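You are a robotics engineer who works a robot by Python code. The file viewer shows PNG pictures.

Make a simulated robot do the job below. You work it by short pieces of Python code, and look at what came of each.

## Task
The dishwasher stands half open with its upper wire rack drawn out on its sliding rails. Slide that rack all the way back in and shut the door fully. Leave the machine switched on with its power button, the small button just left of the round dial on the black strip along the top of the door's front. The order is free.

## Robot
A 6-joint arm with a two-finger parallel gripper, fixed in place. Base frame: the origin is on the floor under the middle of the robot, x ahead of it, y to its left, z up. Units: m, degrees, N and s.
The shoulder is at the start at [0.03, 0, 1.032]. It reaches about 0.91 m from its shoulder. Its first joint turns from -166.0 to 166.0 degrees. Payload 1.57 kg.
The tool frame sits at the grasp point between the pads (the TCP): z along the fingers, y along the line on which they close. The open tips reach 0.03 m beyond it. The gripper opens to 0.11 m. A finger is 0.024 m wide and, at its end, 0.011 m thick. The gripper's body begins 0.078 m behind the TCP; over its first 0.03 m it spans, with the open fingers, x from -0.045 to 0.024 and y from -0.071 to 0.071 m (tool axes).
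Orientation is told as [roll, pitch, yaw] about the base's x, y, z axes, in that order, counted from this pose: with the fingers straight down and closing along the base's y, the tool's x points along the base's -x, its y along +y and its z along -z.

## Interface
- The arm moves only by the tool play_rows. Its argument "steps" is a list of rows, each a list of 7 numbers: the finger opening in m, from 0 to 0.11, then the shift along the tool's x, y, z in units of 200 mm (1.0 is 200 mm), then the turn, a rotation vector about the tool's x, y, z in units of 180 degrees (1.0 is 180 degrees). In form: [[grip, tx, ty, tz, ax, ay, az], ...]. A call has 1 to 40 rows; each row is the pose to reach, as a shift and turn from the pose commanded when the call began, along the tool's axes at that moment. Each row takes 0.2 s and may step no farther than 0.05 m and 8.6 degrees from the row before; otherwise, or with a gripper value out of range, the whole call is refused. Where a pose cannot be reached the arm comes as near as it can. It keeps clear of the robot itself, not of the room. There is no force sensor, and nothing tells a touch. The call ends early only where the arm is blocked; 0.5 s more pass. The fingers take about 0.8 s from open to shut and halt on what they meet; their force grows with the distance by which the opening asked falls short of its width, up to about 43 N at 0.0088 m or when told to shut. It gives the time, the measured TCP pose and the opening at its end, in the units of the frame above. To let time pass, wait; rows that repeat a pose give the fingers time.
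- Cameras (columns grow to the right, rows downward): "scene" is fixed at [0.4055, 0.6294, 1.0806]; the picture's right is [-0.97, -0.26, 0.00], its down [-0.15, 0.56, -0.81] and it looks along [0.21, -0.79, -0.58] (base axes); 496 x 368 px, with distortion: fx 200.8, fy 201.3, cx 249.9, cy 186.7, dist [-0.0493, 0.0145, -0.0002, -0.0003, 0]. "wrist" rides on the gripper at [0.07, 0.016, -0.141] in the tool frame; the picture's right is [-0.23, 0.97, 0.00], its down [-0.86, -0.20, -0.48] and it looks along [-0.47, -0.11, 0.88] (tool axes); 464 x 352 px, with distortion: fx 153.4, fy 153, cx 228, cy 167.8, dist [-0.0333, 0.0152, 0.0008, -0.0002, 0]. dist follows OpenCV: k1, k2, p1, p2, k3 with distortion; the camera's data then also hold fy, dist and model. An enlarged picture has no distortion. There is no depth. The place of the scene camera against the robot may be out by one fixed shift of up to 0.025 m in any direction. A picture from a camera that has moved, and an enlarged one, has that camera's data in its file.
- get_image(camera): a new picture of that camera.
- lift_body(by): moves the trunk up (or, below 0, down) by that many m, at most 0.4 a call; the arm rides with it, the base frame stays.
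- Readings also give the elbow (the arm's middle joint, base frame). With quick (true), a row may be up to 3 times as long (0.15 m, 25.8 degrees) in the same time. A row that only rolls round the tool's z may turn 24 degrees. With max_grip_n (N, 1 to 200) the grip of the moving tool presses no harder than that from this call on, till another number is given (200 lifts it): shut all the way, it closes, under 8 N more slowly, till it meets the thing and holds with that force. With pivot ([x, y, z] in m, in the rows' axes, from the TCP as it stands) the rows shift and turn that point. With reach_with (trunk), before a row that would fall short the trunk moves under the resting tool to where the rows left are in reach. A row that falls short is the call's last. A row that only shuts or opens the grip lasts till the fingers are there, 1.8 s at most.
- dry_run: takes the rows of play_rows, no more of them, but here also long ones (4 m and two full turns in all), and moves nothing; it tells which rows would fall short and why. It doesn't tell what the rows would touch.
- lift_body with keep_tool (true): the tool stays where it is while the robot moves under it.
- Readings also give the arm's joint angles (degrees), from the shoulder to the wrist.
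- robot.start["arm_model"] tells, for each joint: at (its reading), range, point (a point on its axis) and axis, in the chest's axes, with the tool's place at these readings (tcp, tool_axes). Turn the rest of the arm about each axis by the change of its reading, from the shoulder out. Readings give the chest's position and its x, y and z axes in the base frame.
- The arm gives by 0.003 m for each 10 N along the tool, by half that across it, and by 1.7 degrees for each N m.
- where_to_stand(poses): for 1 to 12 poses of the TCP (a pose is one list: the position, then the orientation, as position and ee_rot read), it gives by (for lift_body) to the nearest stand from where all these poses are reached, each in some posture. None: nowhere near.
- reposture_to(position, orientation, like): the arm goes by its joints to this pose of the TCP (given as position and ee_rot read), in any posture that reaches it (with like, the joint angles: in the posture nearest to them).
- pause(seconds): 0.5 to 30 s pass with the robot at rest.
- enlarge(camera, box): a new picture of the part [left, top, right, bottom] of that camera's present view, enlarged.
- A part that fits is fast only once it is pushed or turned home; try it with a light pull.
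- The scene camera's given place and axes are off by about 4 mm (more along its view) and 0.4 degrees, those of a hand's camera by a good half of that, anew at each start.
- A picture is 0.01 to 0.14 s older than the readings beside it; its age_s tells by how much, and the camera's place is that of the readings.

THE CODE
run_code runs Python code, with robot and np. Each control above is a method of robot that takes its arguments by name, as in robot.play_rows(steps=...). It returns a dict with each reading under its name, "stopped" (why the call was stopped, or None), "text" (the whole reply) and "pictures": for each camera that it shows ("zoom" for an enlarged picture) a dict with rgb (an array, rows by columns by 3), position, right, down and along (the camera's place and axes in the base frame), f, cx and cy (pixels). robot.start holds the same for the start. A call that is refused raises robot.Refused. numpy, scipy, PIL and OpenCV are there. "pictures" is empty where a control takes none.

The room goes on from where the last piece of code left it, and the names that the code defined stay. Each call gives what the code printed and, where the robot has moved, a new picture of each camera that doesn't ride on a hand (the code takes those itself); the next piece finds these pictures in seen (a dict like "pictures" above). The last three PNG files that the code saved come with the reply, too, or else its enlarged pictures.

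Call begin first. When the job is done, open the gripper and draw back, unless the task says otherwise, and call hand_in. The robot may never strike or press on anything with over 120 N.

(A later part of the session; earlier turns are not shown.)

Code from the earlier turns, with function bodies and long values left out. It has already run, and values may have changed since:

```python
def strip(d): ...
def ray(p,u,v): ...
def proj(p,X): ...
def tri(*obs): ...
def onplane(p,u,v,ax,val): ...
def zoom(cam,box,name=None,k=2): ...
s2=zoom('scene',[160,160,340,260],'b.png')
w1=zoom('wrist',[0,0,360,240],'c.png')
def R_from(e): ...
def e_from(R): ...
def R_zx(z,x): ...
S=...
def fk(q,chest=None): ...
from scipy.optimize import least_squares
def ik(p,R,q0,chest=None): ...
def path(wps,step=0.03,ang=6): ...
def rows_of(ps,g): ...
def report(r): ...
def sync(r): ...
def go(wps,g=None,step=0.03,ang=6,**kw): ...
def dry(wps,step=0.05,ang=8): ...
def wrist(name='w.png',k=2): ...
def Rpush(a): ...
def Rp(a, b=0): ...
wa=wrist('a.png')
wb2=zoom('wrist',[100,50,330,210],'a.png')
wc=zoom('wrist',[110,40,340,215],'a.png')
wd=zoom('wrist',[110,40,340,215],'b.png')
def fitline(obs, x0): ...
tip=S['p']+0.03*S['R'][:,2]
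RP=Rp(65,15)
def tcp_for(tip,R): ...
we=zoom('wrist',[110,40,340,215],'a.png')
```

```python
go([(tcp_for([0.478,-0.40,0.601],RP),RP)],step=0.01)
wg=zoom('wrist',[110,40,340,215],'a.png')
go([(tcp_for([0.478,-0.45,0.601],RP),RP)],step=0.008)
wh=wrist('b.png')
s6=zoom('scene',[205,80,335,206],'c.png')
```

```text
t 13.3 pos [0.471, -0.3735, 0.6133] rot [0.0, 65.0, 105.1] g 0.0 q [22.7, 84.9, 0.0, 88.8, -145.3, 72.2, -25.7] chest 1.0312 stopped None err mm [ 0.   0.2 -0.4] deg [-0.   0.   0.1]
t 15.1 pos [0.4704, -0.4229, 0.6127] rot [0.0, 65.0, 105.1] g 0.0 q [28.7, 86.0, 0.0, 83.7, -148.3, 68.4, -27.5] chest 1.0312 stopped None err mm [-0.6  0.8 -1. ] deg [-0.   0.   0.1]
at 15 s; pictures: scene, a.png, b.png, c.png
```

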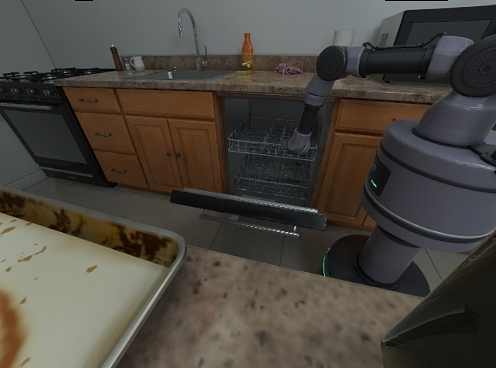

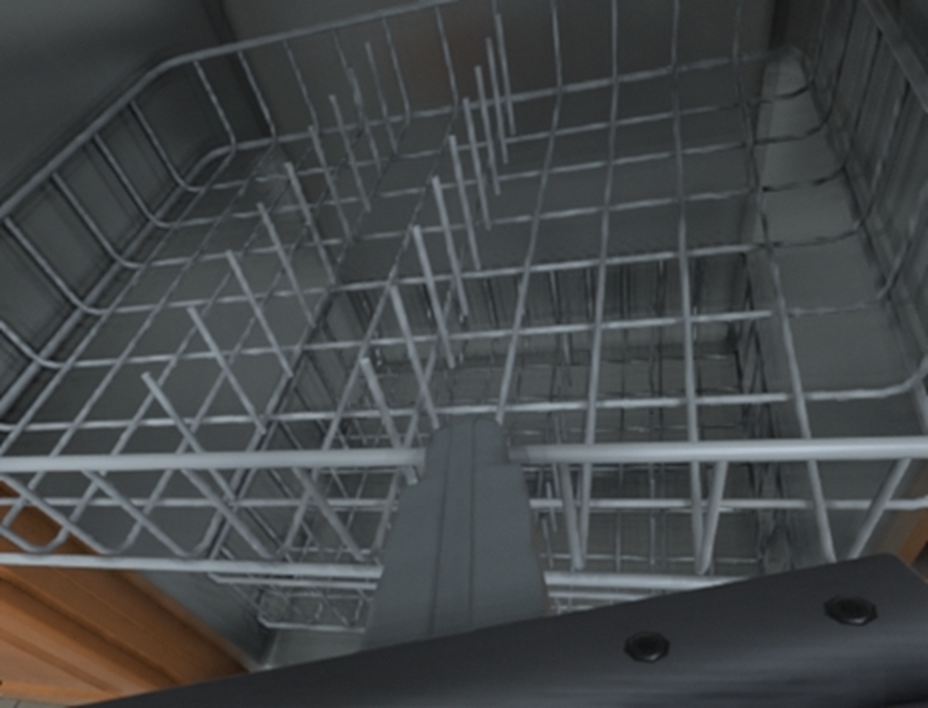

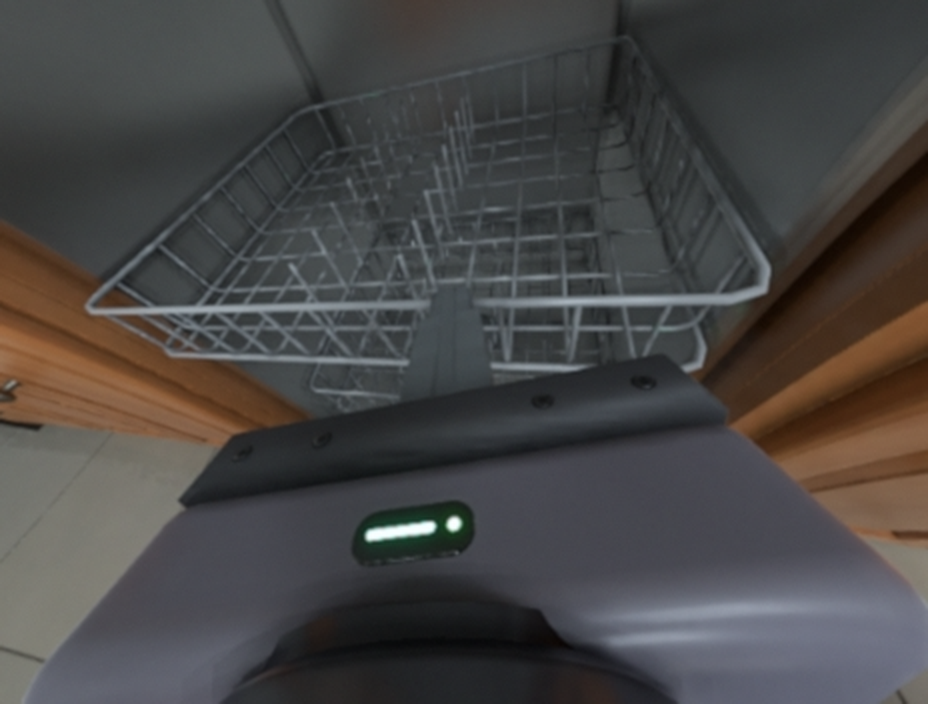

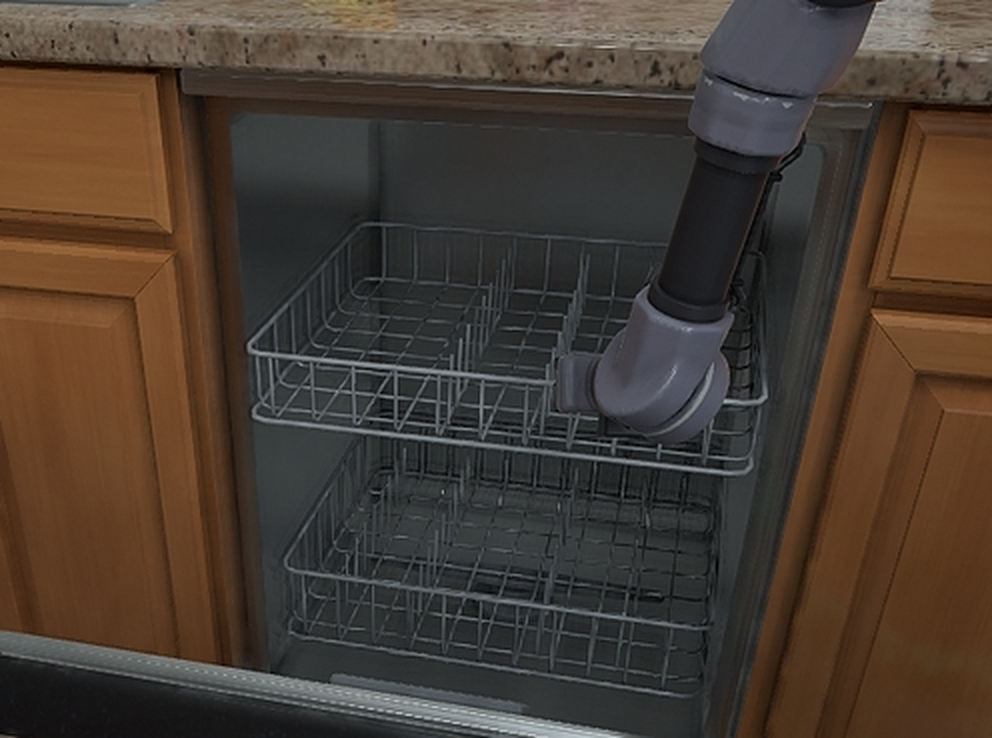

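```python
SH=np.array([0.0036,0.0094,-0.0114])
def cs(p):
    q=dict(p);q['position']=np.array(p['position'])+SH;return q
print('upper corner',tri((cs(s6),249,348),(wh,90,308)),'lower',tri((cs(s6),286,566),(wh,312,388),(wg,212,575),(we,266,455)))
y=-0.45
go([(tcp_for([0.478,-0.47,0.601],RP),RP)],step=0.005)
y=-0.47
for i in range(22):
    y-=0.005
    r=go([(tcp_for([0.478,y,0.601],RP),RP)],step=0.003)
    e=r['position'][1]-S['p'][1]
    if r['stopped'] or e>0.0035: break
print(y)
wi=wrist('b.png')
s7=zoom('scene',[205,80,335,206],'c.png')
```

```text
upper corner (array([ 0.8416, -0.4563,  0.5956]), [0.0004, 0.0004]) lower (array([ 0.8389, -0.5257,  0.2815]), [0.0014, 0.0021, 0.0014, 0.0012])
t 16.3 pos [0.4709, -0.4436, 0.6136] rot [-0.1, 65.0, 105.0] g 0.0 q [30.9, 86.4, 0.0, 81.3, -149.1, 66.4, -28.3] chest 1.0312 stopped None err mm [-0.1  0.1 -0.1] deg [ 0.  -0.   0.1]
t 17.0 pos [0.4717, -0.4479, 0.6126] rot [0.0, 65.0, 105.0] g 0.0 q [31.5, 86.5, 0.0, 80.7, -149.3, 65.9, -28.5] chest 1.0312 stopped None err mm [ 0.7  0.8 -1.1] deg [-0. -0. -0.]
t 17.8 pos [0.4717, -0.4539, 0.6136] rot [-0.1, 65.0, 104.9] g 0.0 q [32.0, 86.7, 0.0, 79.9, -149.4, 65.4, -28.8] chest 1.0312 stopped None err mm [ 0.7 -0.2 -0.1] deg [ 0. -0. -0.]
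t 18.4 pos [0.4709, -0.4582, 0.6128] rot [0.0, 65.0, 105.1] g 0.0 q [32.5, 86.9, 0.0, 79.3, -149.5, 64.8, -29.0] chest 1.0312 stopped None err mm [-0.1  0.5 -0.9] deg [-0.   0.   0.1]
t 19.1 pos [0.4716, -0.4633, 0.6139] rot [0.0, 65.0, 105.0] g 0.0 q [33.0, 87.0, 0.0, 78.6, -149.7, 64.3, -29.1] chest 1.0312 stopped None err mm [0.6 0.4 0.2] deg [-0. -0. -0.]
t 19.8 pos [0.471, -0.4681, 0.6138] rot [-0.1, 65.0, 105.0] g 0.0 q [33.5, 87.1, 0.0, 78.0, -149.8, 63.8, -29.3] chest 1.0312 stopped None err mm [0.  0.6 0.1] deg [ 0.  -0.   0.1]
t 20.7 pos [0.4717, -0.4726, 0.6125] rot [0.0, 65.0, 105.0] g 0.0 q [34.1, 87.4, 0.0, 77.1, -149.9, 63.2, -29.5] chest 1.0312 stopped None err mm [ 0.7  1.1 -1.2] deg [-0. -0. -0.]
t 21.5 pos [0.4702, -0.4782, 0.6121] rot [-0.1, 65.2, 105.1] g 0.0 q [34.6, 87.8, 0.0, 76.2, -149.9, 62.7, -29.8] chest 1.0312 stopped None err mm [-0.8  0.5 -1.6] deg [-0.2 -0.1  0.2]
t 22.4 pos [0.4712, -0.4831, 0.6128] rot [-0.1, 65.2, 105.1] g 0.0 q [35.1, 88.0, 0.0, 75.4, -150.0, 62.0, -30.0] chest 1.0312 stopped None err mm [ 0.2  0.6 -0.9] deg [-0.2 -0.1  0.2]
t 23.1 pos [0.4716, -0.4884, 0.6121] rot [-0.1, 65.1, 105.0] g 0.0 q [35.7, 88.1, 0.0, 74.6, -150.0, 61.3, -30.2] chest 1.0312 stopped None err mm [ 0.6  0.3 -1.6] deg [-0.1 -0.1  0.1]
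t 23.7 pos [0.4725, -0.4913, 0.6131] rot [-0.1, 65.0, 105.1] g 0.0 q [36.0, 88.2, 0.0, 74.3, -150.1, 60.9, -30.2] chest 1.0323 stopped None err mm [ 1.5  2.4 -0.6] deg [ 0.  -0.   0.2]
t 24.3 pos [0.4725, -0.4915, 0.6132] rot [0.0, 64.7, 105.1] g 0.0 q [36.1, 88.1, 0.0, 74.3, -150.0, 60.3, -30.1] chest 1.0325 stopped None err mm [ 1.5  7.2 -0.5] deg [0.3 0.1 0.1]
-0.525
at 24 s; pictures: scene, b.png, c.png
```

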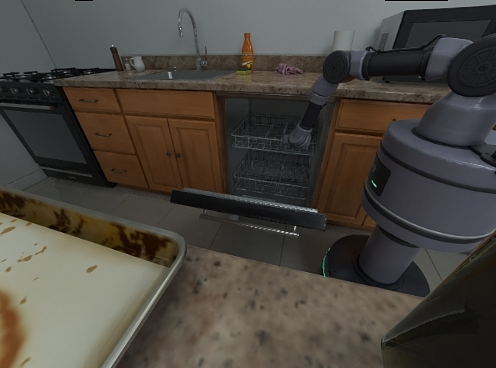

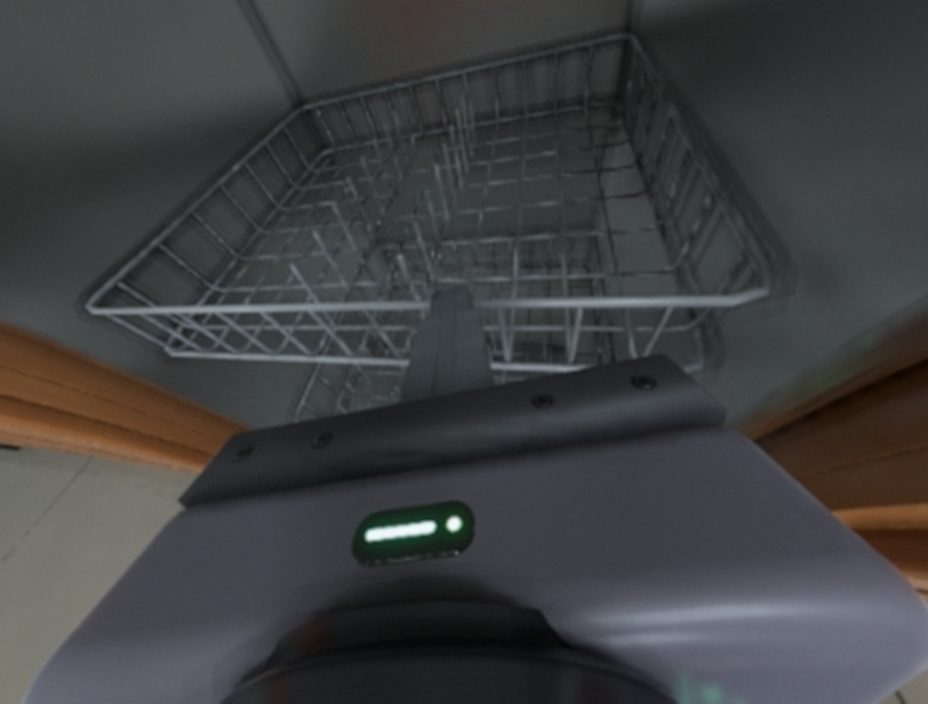

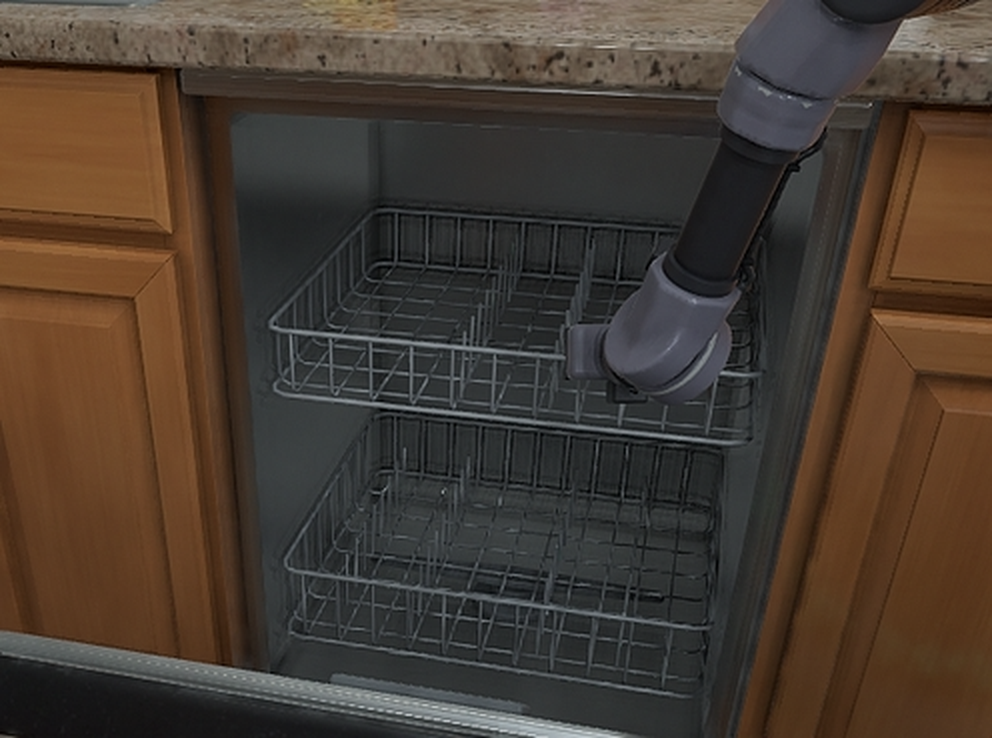

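```python
go([(tcp_for([0.478,-0.50,0.601],RP),RP)],step=0.01)
go([(tcp_for([0.478,-0.36,0.63],RP),RP)],step=0.03)
wj=wrist('a.png')
go([([0.47,-0.2,0.72],Rp(55,15)),([0.47,-0.1,0.82],Rp(35,0))],step=0.04)
s8=zoom('scene',[205,80,335,206],'b.png')
dry([([0.47,0.15,0.82],Rp(35,0)),([0.47,0.2,0.72],Rp(35,0))])
```

```text
t 25.3 pos [0.4708, -0.4738, 0.6119] rot [-0.2, 65.2, 105.1] g 0.0 q [34.2, 87.5, 0.0, 77.1, -150.0, 63.2, -29.5] chest 1.0327 stopped None err mm [-0.2 -0.1 -1.8] deg [-0.2 -0.1  0.3]
t 26.8 pos [0.4711, -0.3312, 0.6421] rot [-0.2, 65.2, 105.1] g 0.0 q [17.3, 79.6, 0.0, 96.7, -141.6, 74.5, -24.3] chest 1.0327 stopped None err mm [ 0.1  2.5 -0.6] deg [-0.2 -0.1  0.3]
t 29.0 pos [0.4704, -0.0992, 0.8194] rot [0.0, 35.2, 90.1] g 0.0 q [-5.4, 40.2, 0.0, 109.2, -65.8, 55.2, -58.2] chest 1.0327 stopped None err mm [ 0.4  0.8 -0.6] deg [-0.2 -0.   0.1]
every row is in reach 8
0 [-12.  41.   0. 107. -63.  59. -58.] 0.0 elbow [0.28 0.05 1.27] wrist [0.47 0.09 1.02]
3 [-29.  46.   0.  95. -55.  73. -59.] 0.0 elbow [0.27 0.13 1.24] wrist [0.47 0.24 1.02]
6 [-36.  60.   0.  80. -52.  78. -56.] 0.0 elbow [0.28 0.19 1.17] wrist [0.47 0.32 0.95]
7 [-38.  66.   0.  75. -52.  77. -55.] 0.0 elbow [0.29 0.2  1.14] wrist [0.47 0.34 0.92]
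at 29 s; pictures: scene, a.png, b.png
```

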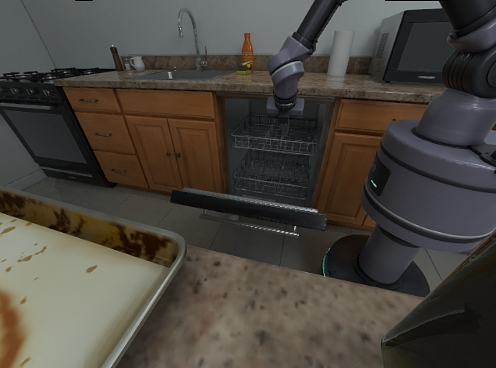

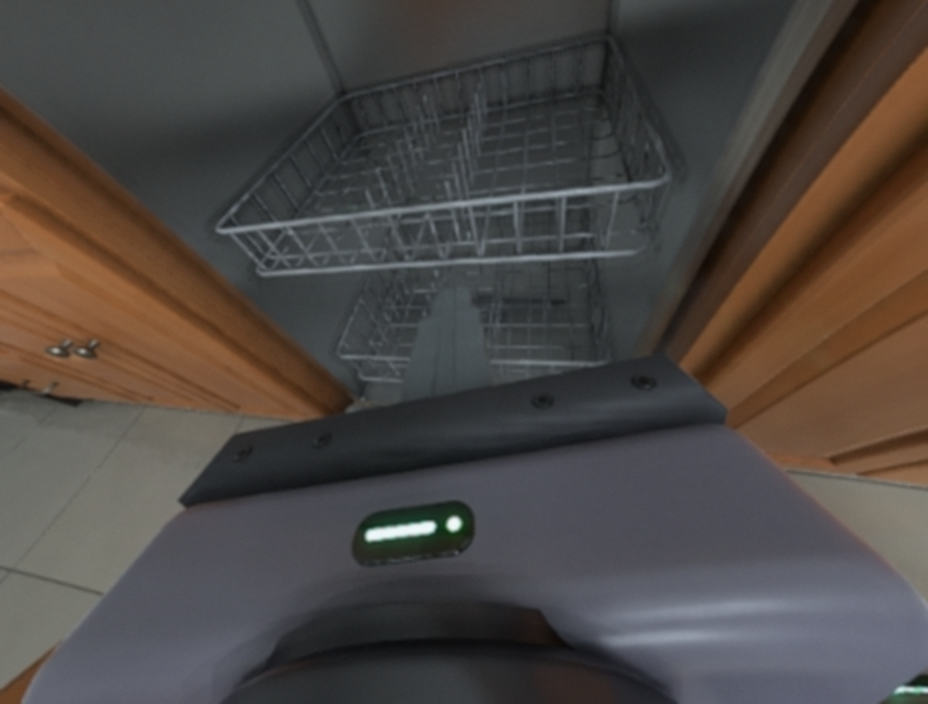

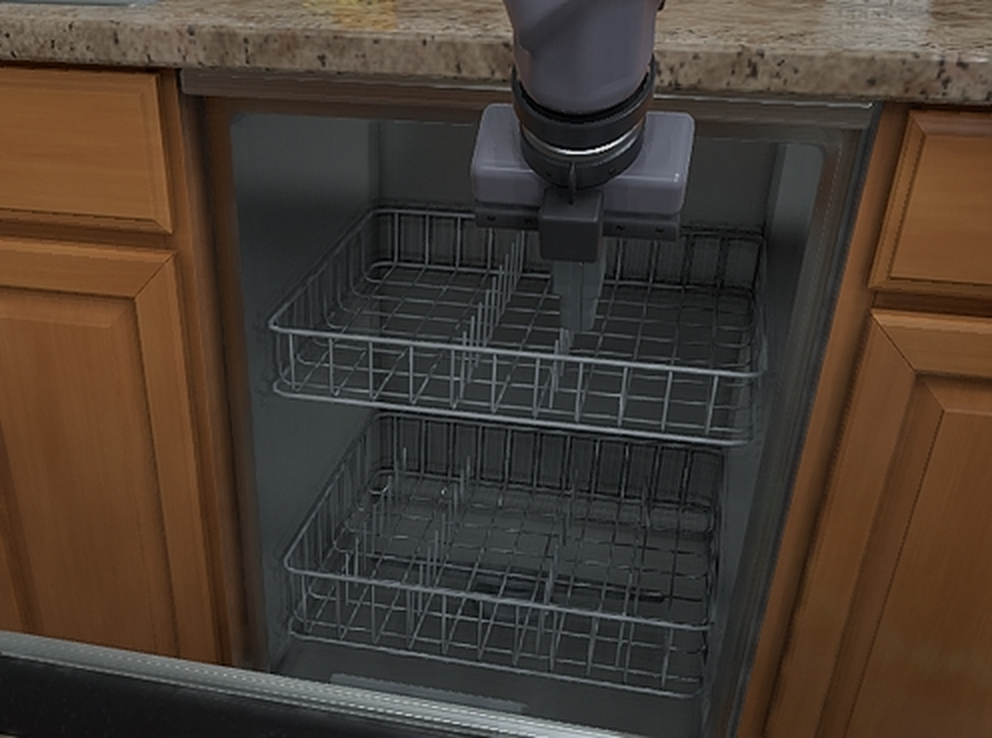

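```python
go([([0.50,0.10,0.80],Rp(25,0))],step=0.04)
wk=wrist('a.png')
go([([0.50,0.20,0.76],Rp(25,0)),([0.50,0.24,0.60],Rp(25,0))],step=0.03)
wl=wrist('b.png')
```

```text
t 30.6 pos [0.5024, 0.1015, 0.7994] rot [0.0, 25.0, 90.1] g 0.0 q [-23.4, 47.8, 0.0, 91.3, -46.0, 64.3, -64.6] chest 1.0327 stopped None err mm [ 2.4  1.5 -0.6] deg [0.  0.  0.1]
t 33.0 pos [0.4993, 0.2394, 0.5994] rot [0.1, 25.0, 90.1] g 0.0 q [-36.2, 83.7, 0.0, 55.2, -42.6, 69.1, -57.3] chest 1.0327 stopped None err mm [-0.7 -0.6 -0.6] deg [-0.   0.1  0.1]
at 33 s; pictures: scene, a.png, b.png
```

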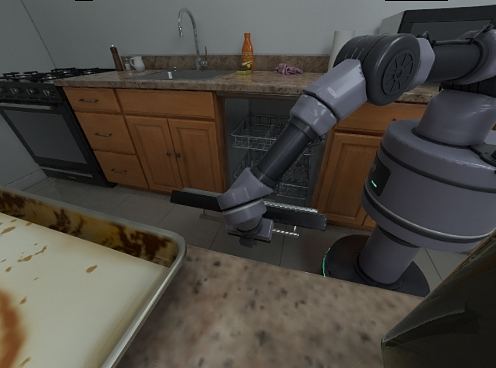

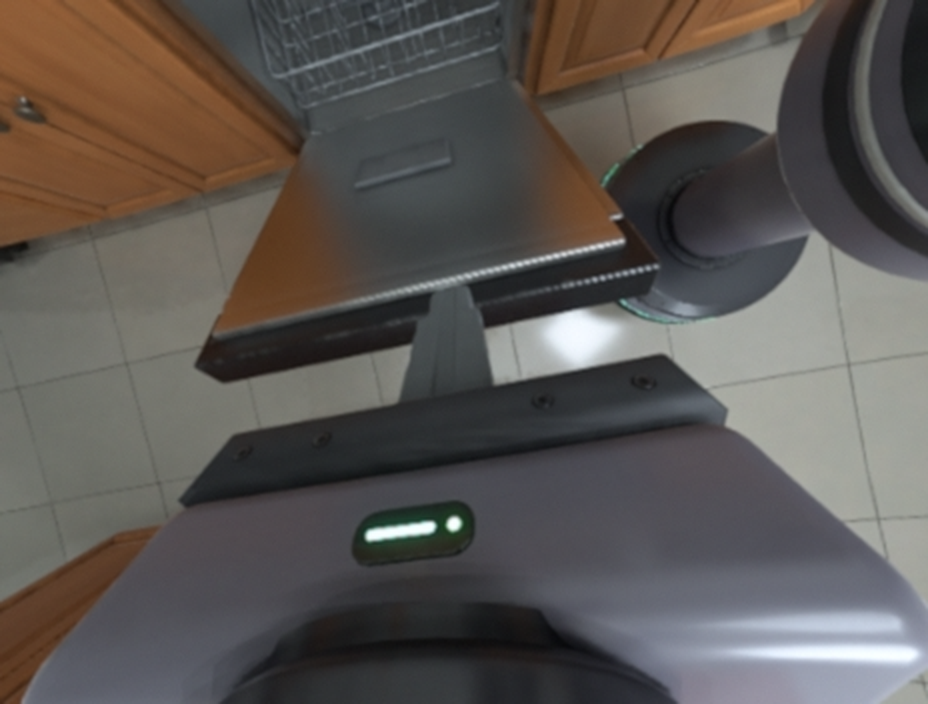

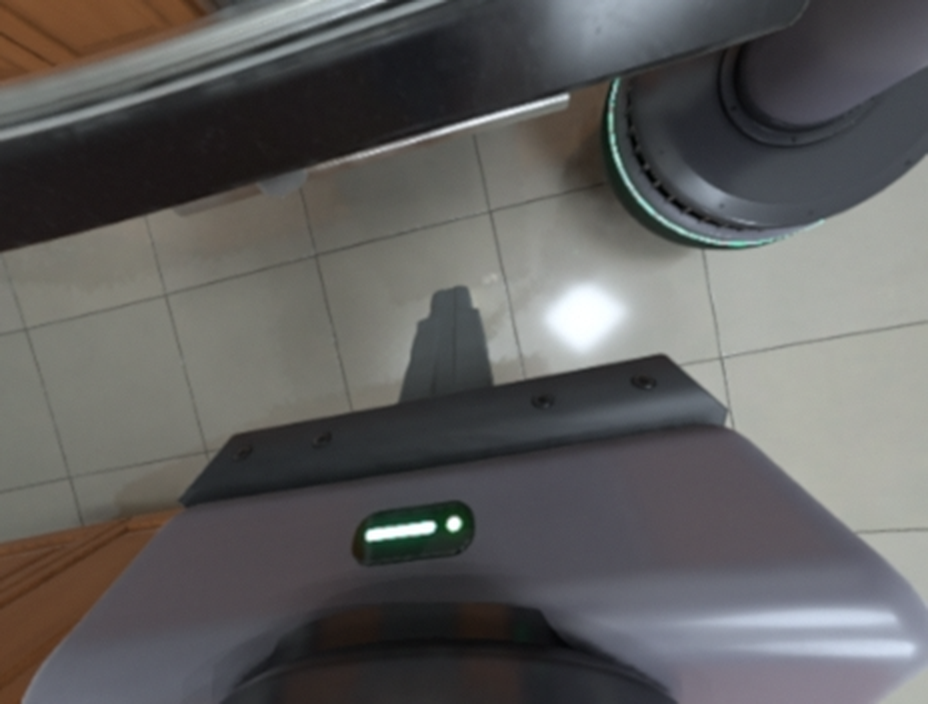

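```python
c2=cs(s2)
print('top inner near',tri((c2,917,400),(wk,658,265),(w1,903,3)))
print('top outer near',tri((c2,908,482),(wk,650,292),(wl,795,22)))
print('top inner far',tri((c2,72,258),(wk,195,366)))
print('top outer far',tri((c2,58,325),(wk,222,382)))
print('handle near end',tri((c2,761,508),(wl,569,101)))
print('handle far end',tri((c2,221,402),(wl,177,208)))
print('dial',tri((c2,403,417),(wl,284,190)))
print('liner bottom',tri((wk,511,80),(wa,527,245)),tri((wk,306,137),(wa,335,287)))
dry([([0.47,0.24,0.52],Rp(40,15)),([0.47,0.22,0.44],Rp(60,30))])
```

```text
top inner near (array([0.2822, 0.0848, 0.5887]), [0.0018, 0.0033, 0.0025])
top outer near (array([0.2768, 0.1106, 0.5468]), [0.0053, 0.0014, 0.0053])
top inner far (array([0.8876, 0.0841, 0.5834]), [0.0012, 0.0012])
top outer far (array([0.8913, 0.1149, 0.5431]), [0.0024, 0.0024])
handle near end (array([0.354 , 0.0329, 0.4084]), [0.0037, 0.0037])
handle far end (array([0.8164, 0.0368, 0.4151]), [0.0061, 0.0061])
dial (array([0.6277, 0.0962, 0.5002]), [0.0053, 0.0053])
liner bottom (array([ 0.3436, -0.3255,  0.3538]), [0.0076, 0.0076]) (array([ 0.7678, -0.3199,  0.3735]), [0.0083, 0.0083])
would fall short: row 5, 6, 7 (row 5: joint 2 at its end (1 is at the shoulder); short by 0.013 m and 4.0 degrees; no clear posture reaches the last pose from here; it does with the tool turned by [24.0, 1.0, 18.0] degrees about the base axes; with reach_with the robot looks for a place from which the rows are in reach) 7
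0 [-39.  89.   0.  51. -48.  72. -57.] 0.0 elbow [0.3  0.22 1.  ] wrist [0.48 0.36 0.78]
3 [-46. 111.   0.  25. -67.  87. -65.] 0.0 elbow [0.24 0.22 0.87] wrist [0.41 0.4  0.67]
6 [-50. 126.   0.  13. -83.  90. -66.] 0.0319 elbow [0.19 0.2  0.8 ] wrist [0.35 0.38 0.59]
at 33 s; pictures: scene
```

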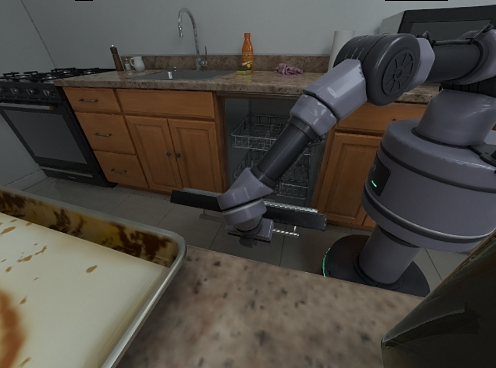

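```python
H=np.array([-0.46,0.175]);E0=np.array([0.114,0.545]);TH0=55.
def rot2(P,th):
    a=np.radians(TH0-th);v=np.array(P)-H
    return H+np.array([v[0]*np.cos(a)-v[1]*np.sin(a),v[0]*np.sin(a)+v[1]*np.cos(a)])
print([rot2(E0,t).round(3) for t in (55,45,35,25,0)])
def edgepose(th,x=0.42,off=0.0):
    a=25-(55-th)*0.75
    R=Rp(a,0);e=rot2(E0,th)
    return (np.array([x,e[0],e[1]])-(0.012+off)*R[:,0]+0.003*R[:,2],R)
dry([edgepose(55,off=0.03)]+[edgepose(t) for t in (55,50,45,40,35,30,25)])
go([edgepose(55,off=0.03)],step=0.02)
wm=wrist('a.png')
go([edgepose(55),edgepose(52),edgepose(50)],step=0.006)
wn=wrist('b.png')
s9=zoom('scene',[160,140,340,260],'c.png')
```

```text
[array([0.114, 0.545]), array([0.041, 0.639]), array([-0.047,  0.719]), array([-0.148,  0.782]), array([-0.434,  0.857])]
every row is in reach 16
0 [-35.  82.   0.  66. -42.  59. -50.] 0.0 elbow [0.31 0.2  1.04] wrist [0.47 0.31 0.8 ]
3 [-30.  80.   0.  87. -52.  39. -31.] 0.0 elbow [0.33 0.17 1.06] wrist [0.42 0.23 0.76]
6 [-21.  65.   0. 105. -54.  29. -31.] 0.0 elbow [0.33 0.12 1.14] wrist [0.42 0.15 0.84]
9 [-10.  52.   0. 115. -50.  23. -44.] 0.0 elbow [0.32 0.05 1.21] wrist [0.42 0.07 0.91]
12 [  4.  42.   0. 119. -31.  22. -75.] 0.0 elbow [ 0.29 -0.02  1.26] wrist [ 0.42 -0.03  0.97]
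15 [  18.   36.    0.  116.  -13.   31. -111.] 0.0 elbow [ 0.25 -0.07  1.29] wrist [ 0.42 -0.13  1.02]
t 35.0 pos [0.4203, 0.1508, 0.523] rot [-0.2, 24.8, 90.1] g 0.0 q [-33.1, 82.6, 0.0, 82.1, -48.4, 41.1, -32.8] chest 1.0327 stopped None err mm [ 0.3  0.  -1.5] deg [ 0.2 -0.2  0.2]
t 38.6 pos [0.4197, 0.0922, 0.5839] rot [-0.1, 21.3, 90.1] g 0.0 q [-24.8, 70.0, 0.0, 99.5, -54.1, 31.7, -29.2] chest 1.0327 stopped None err mm [-0.3  2.5 -2.6] deg [-0.  -0.1  0.1]
at 39 s; pictures: scene, a.png, b.png, c.png
```

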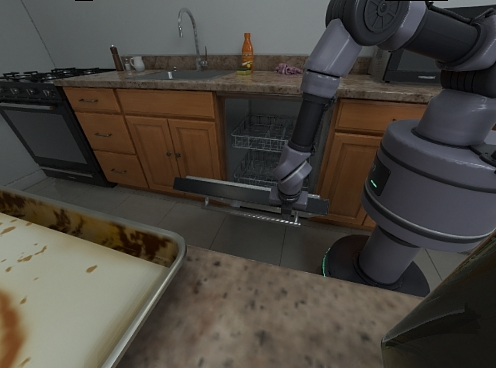

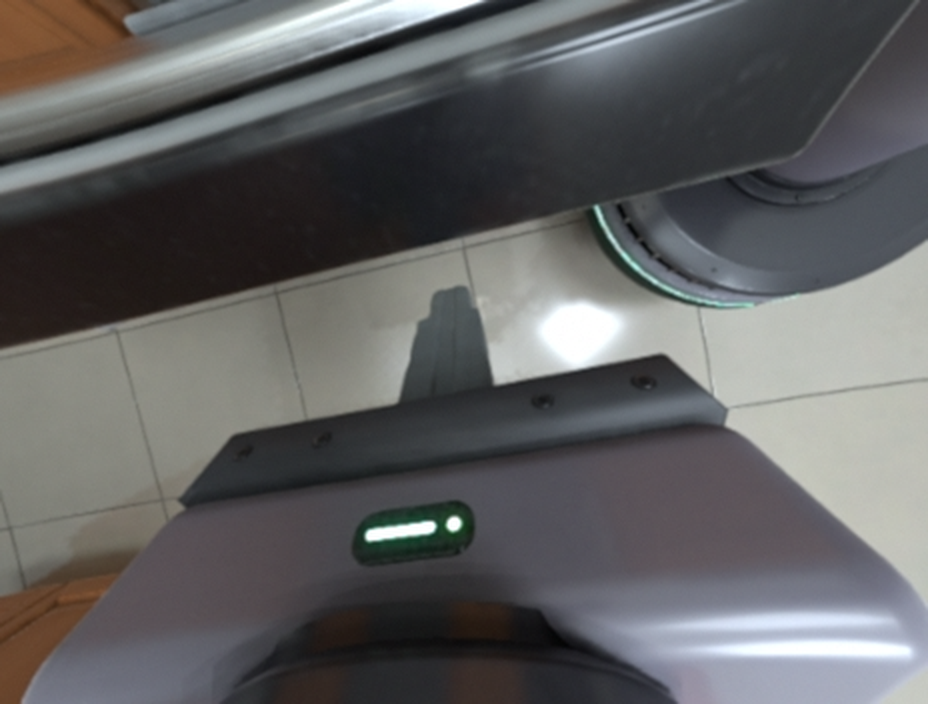

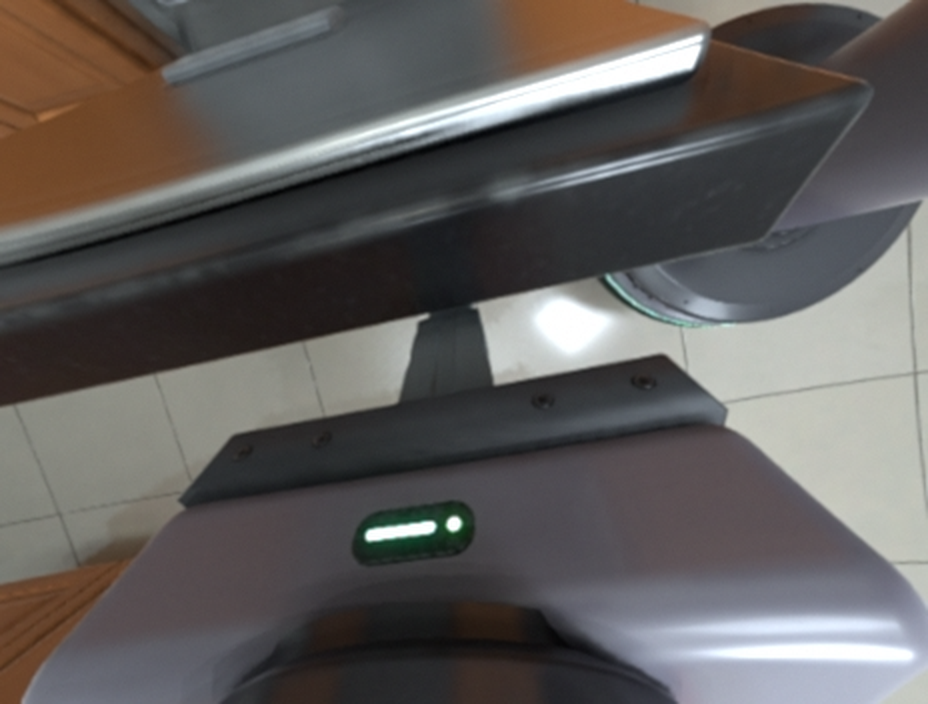

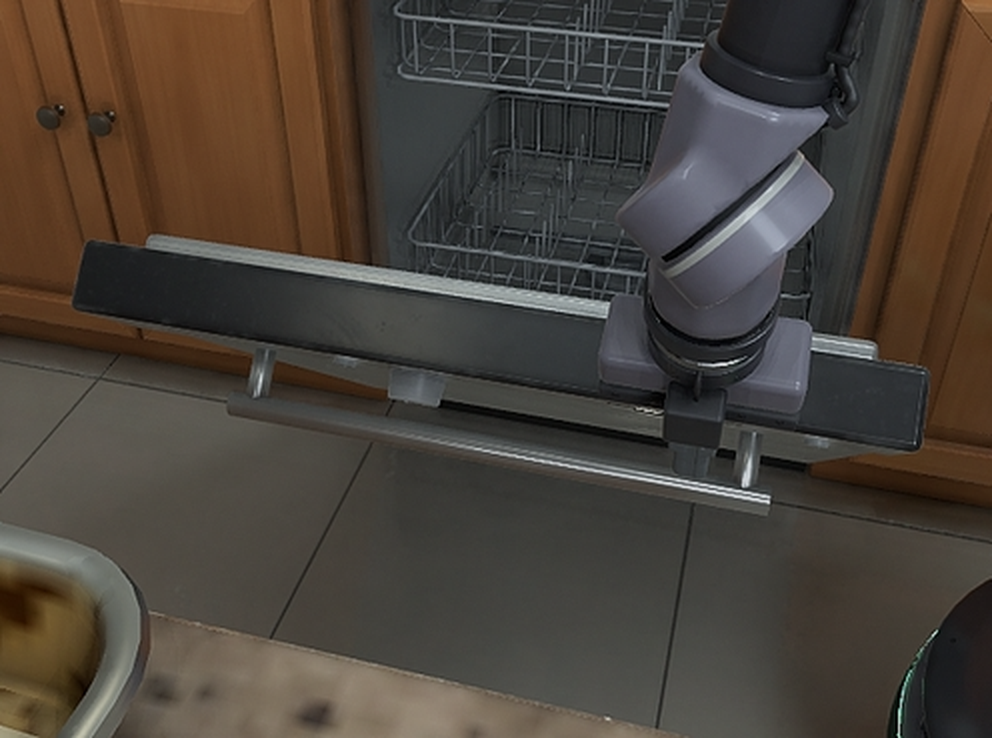

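```python
go([edgepose(t) for t in (48,46,44,42,40)],step=0.012)
wo=wrist('a.png')
s10=zoom('scene',[165,120,345,240],'b.png')
go([edgepose(t) for t in (38,36,34,32,30)],step=0.012)
wp=wrist('a.png')
s11=zoom('scene',[175,100,355,220],'c.png')
```

```text
t 40.9 pos [0.4188, 0.0099, 0.673] rot [0.0, 13.7, 90.2] g 0.0 q [-9.9, 52.6, 0.0, 115.6, -50.0, 22.5, -42.9] chest 1.0327 stopped None err mm [-1.2  0.3 -2.2] deg [0.  0.  0.2]
t 43.2 pos [0.419, -0.0829, 0.7459] rot [0.2, 6.1, 90.1] g 0.0 q [8.3, 39.9, 0.0, 119.4, -23.4, 24.2, -88.4] chest 1.0327 stopped None err mm [-1.   1.6 -2.7] deg [0.1 0.2 0.1]
at 43 s; pictures: scene, b.png, a.png, c.png
```

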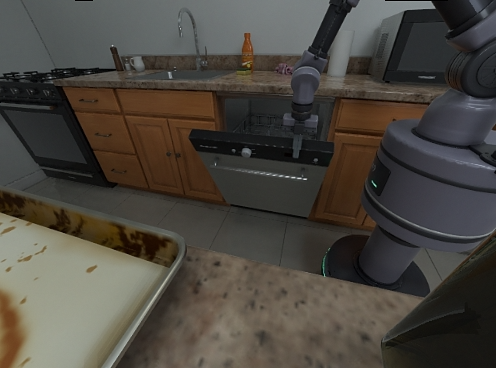

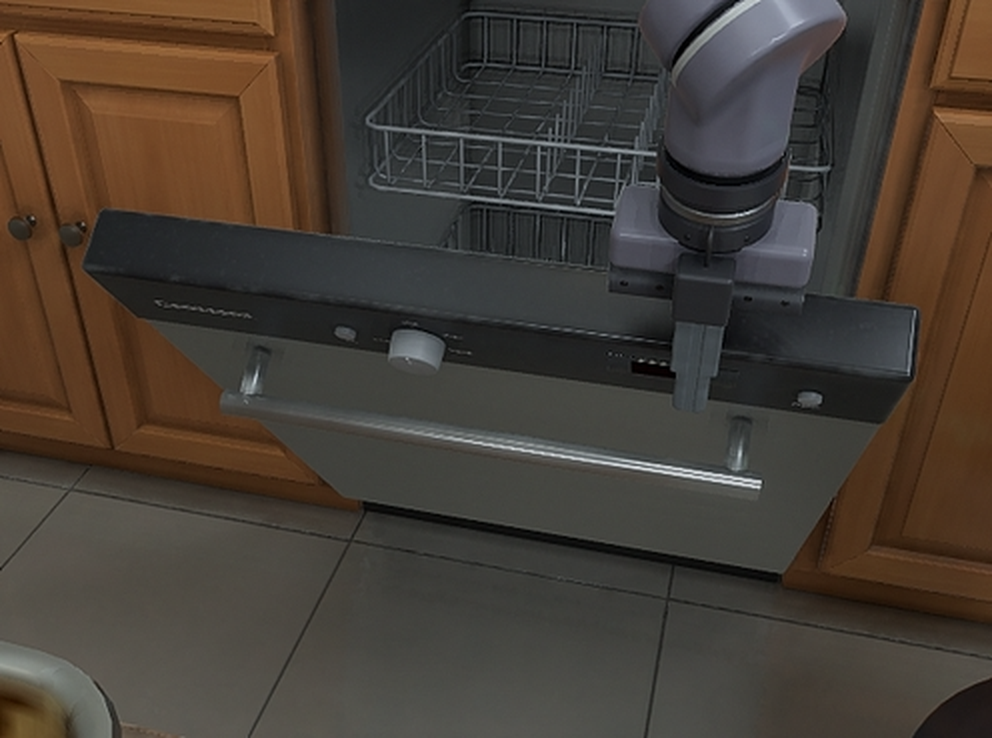

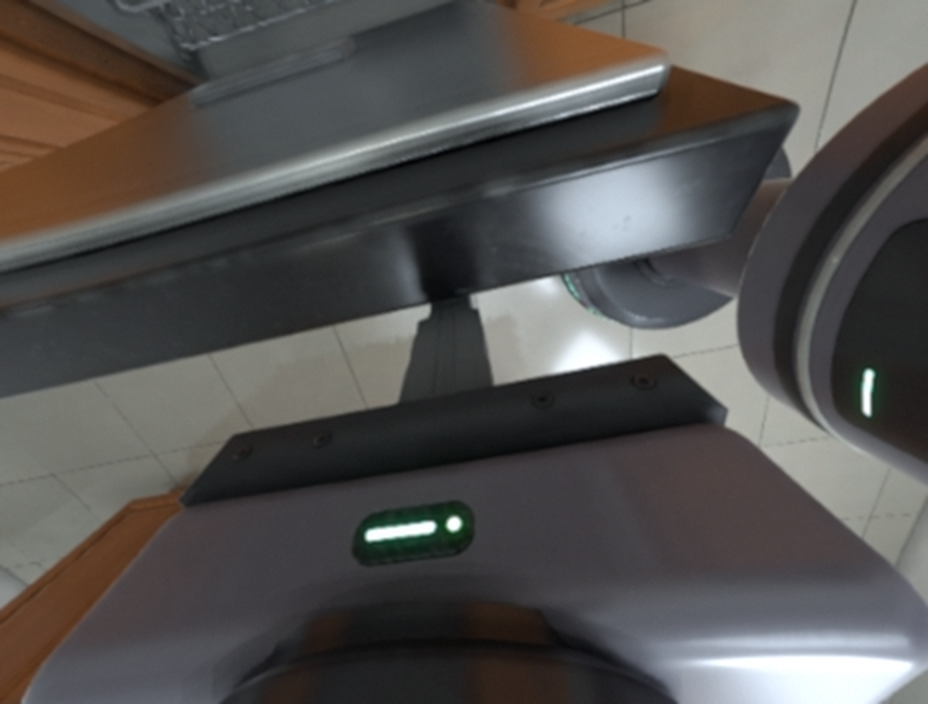

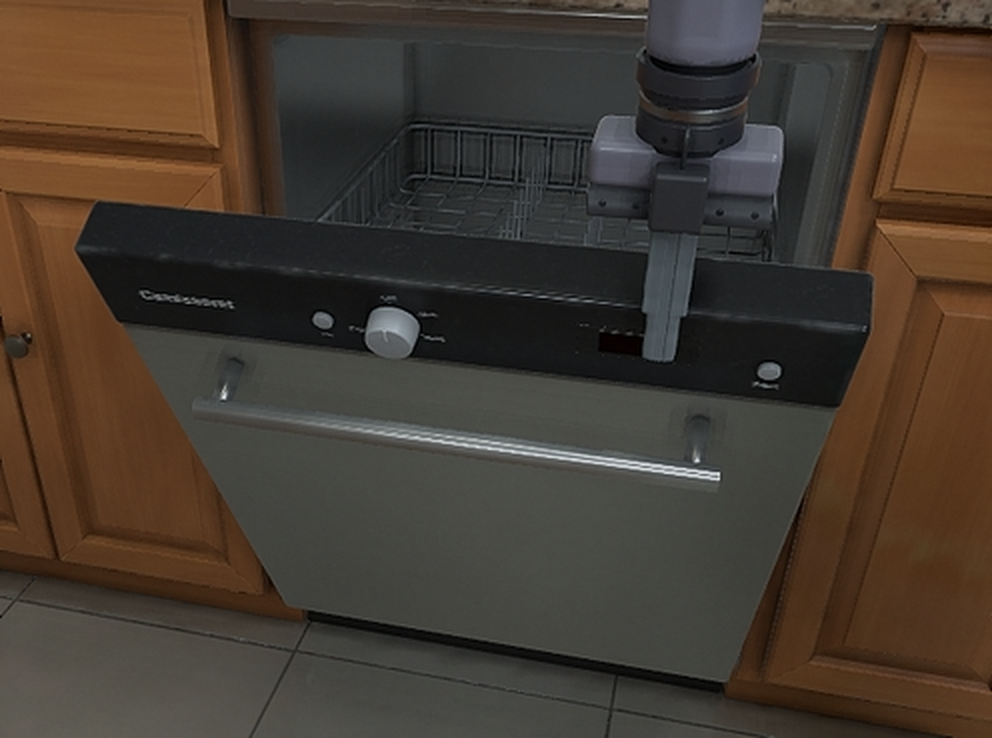

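```python
go([edgepose(30,off=0.012)],step=0.004)
robot.pause(seconds=1.0)
wq=wrist('a.png')
s12=zoom('scene',[175,100,355,220],'b.png')
s13=zoom('scene',[220,130,325,175],'c.png')
```

```text
t 44.0 pos [0.4212, -0.0724, 0.746] rot [0.1, 6.4, 90.1] g 0.0 q [6.6, 40.0, 0.0, 119.5, -24.2, 24.1, -85.9] chest 1.0327 stopped None err mm [ 1.2  0.2 -1.3] deg [-0.2  0.1  0.1]
at 45 s; pictures: scene, a.png, b.png, c.png
```

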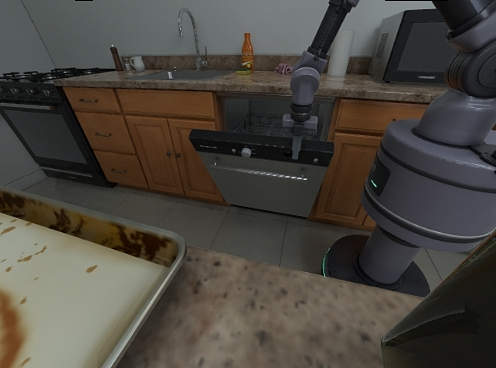

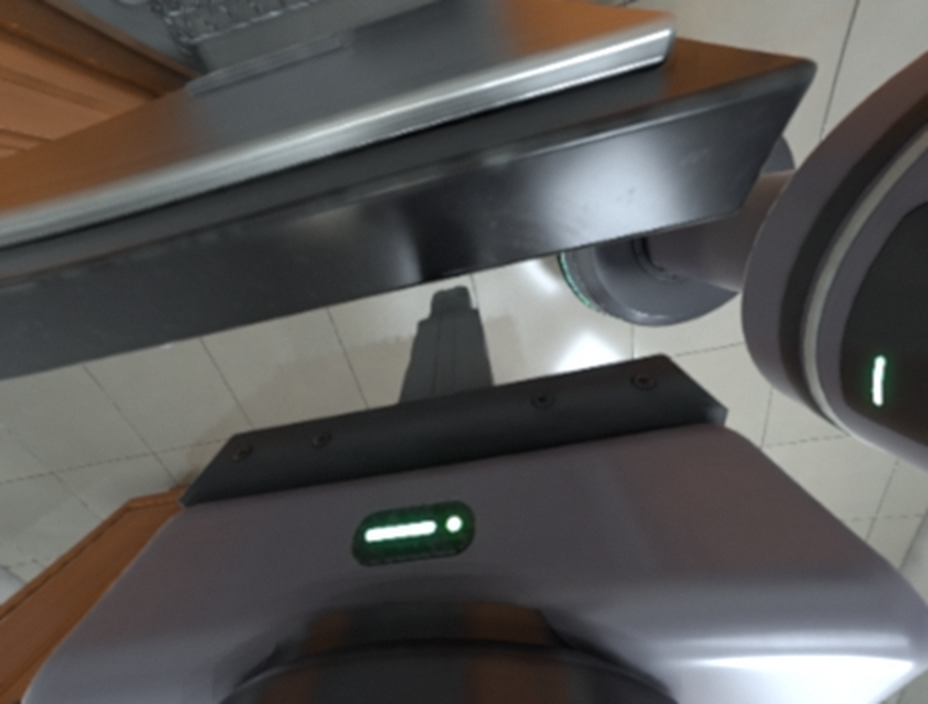

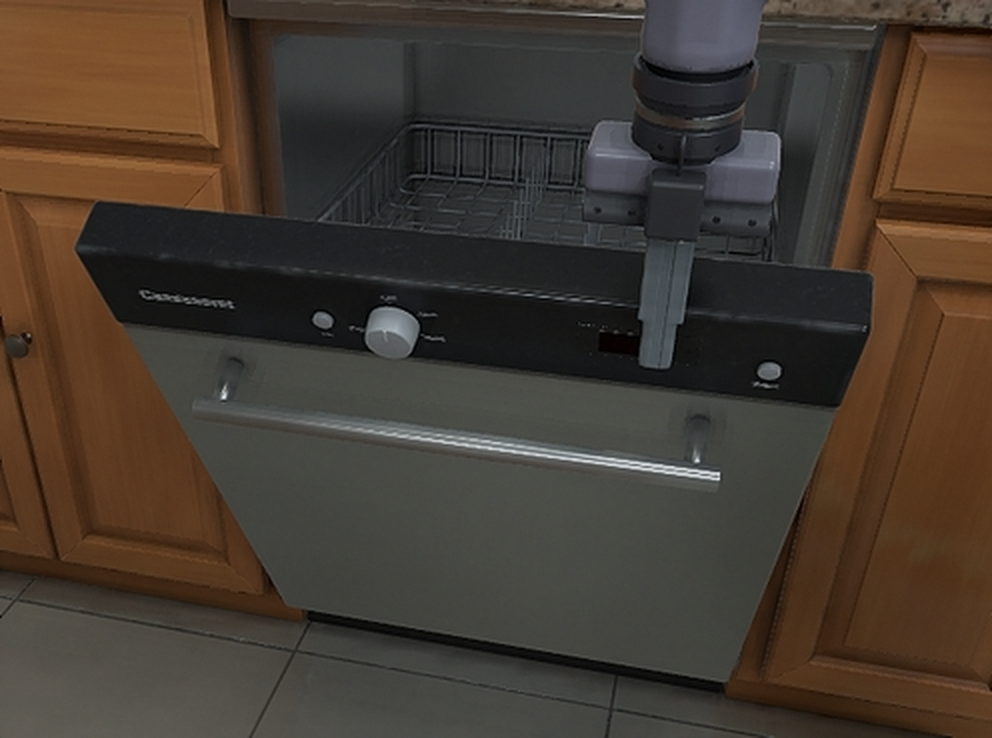

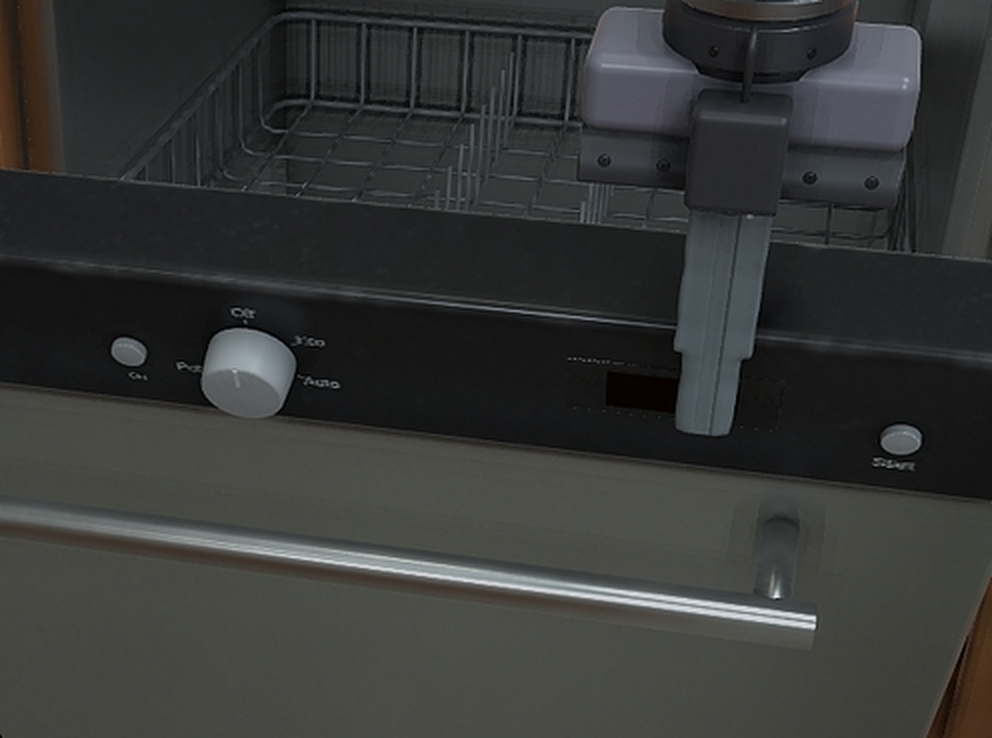

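```python
obs={ 'oi_far':(0.888,[(s2,72,258),(s9,87,241),(s10,101,210),(s11,96,203)]),
 'oo_far':(0.888,[(s2,58,325),(s9,72,306),(s10,83,266),(s11,76,249)]),
 'oi_near':(0.28,[(s2,917,400),(s9,929,369),(s10,919,308),(s11,872,274)]),
 'oo_near':(0.28,[(s2,908,482),(s9,921,450),(s10,914,379),(s11,868,330)]),
 'h_near':(0.354,[(s2,761,508),(s9,770,506),(s10,761,490),(s11,719,481)]),
 'h_far':(0.815,[(s2,221,402),(s9,228,404),(s10,221,404),(s11,193,409)])}
names=list(obs)
def f(v):
    h=v[:2];th=np.r_[0,v[2:5]];P=v[5:].reshape(-1,3);out=[]
    for n,p in zip(names,P):
        for t,(c,u,w) in zip(th,obs[n][1]):
            a=np.radians(t);d=p[1:]-h
            X=[p[0],h[0]+d[0]*np.cos(a)-d[1]*np.sin(a),h[1]+d[0]*np.sin(a)+d[1]*np.cos(a)]
            out+=list(proj(cs(c),X)[0]-[u,w])
    out+=list(1000*(P[0,1:]-P[2,1:]))+list(1000*(P[1,1:]-P[3,1:]))+list(1000*(P[4,1:]-P[5,1:]))
    out+=list(1000*(P[1,1:]-E0))
    return out
v0=np.r_[H,5,15,25,[0.888,.085,.587],[0.888,.114,.545],[0.28,.085,.587],[0.28,.114,.545],[.354,.035,.41],[.815,.035,.41]]
r=least_squares(f,v0);print(r.x[:5].round(3),r.x[5:].reshape(-1,3).round(3),np.abs(r.fun).max())
fit=r.x
dry([([0.44,0.03,0.74],Rp(20,0)),([0.48,0.03,0.68],Rp(70,15))])
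```

```text
[-0.484  0.079  4.173 13.2   22.222] [[0.89  0.081 0.581]
 [0.888 0.116 0.543]
 [0.28  0.081 0.583]
 [0.28  0.116 0.545]
 [0.357 0.041 0.413]
 [0.813 0.042 0.412]] 2.514193095530686
every row is in reach 10
0 [ -1.  41.   0. 119. -35.  27. -69.] 0.0 elbow [0.28 0.   1.27] wrist [0.43 0.01 0.98]
3 [-19.  49.   0. 110. -57.  44. -44.] 0.0 elbow [0.3  0.09 1.23] wrist [0.44 0.14 0.95]
6 [-28.  63.   0.  99. -78.  66. -36.] 0.0 elbow [0.31 0.15 1.16] wrist [0.43 0.21 0.87]
9 [-33.  80.   0.  85. -94.  90. -42.] 0.0 elbow [0.32 0.19 1.06] wrist [0.42 0.25 0.76]
at 45 s; pictures: scene
```

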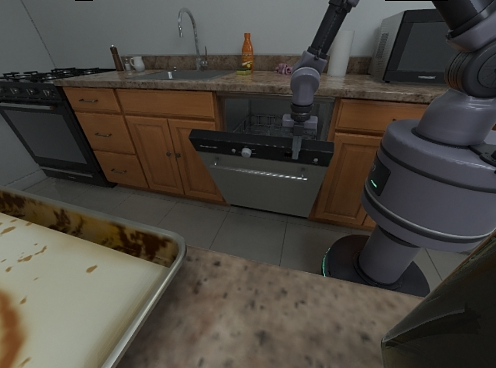

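```python
go([([0.44,0.03,0.74],Rp(20,0)),([0.50,0.05,0.70],Rp(70,10))],ang=7)
wr=wrist('a.png')
go([([0.49,-0.02,0.60],Rp(80,15))],step=0.02)
ws=wrist('b.png')
```

```text
t 47.9 pos [0.5003, 0.0496, 0.7005] rot [-0.2, 69.6, 99.8] g 0.0 q [-32.5, 79.9, 0.0, 75.2, -90.7, 96.7, -52.4] chest 1.0327 stopped None err mm [ 0.3 -0.4  0.5] deg [ 0.4  0.  -0. ]
t 49.7 pos [0.4911, -0.021, 0.5994] rot [-0.3, 79.9, 104.5] g 0.0 q [-27.8, 99.8, 0.0, 64.8, -106.0, 100.7, -46.2] chest 1.0327 stopped None err mm [ 1.1 -1.  -0.6] deg [ 0.1 -0.  -0.2]
at 50 s; pictures: scene, a.png, b.png
```

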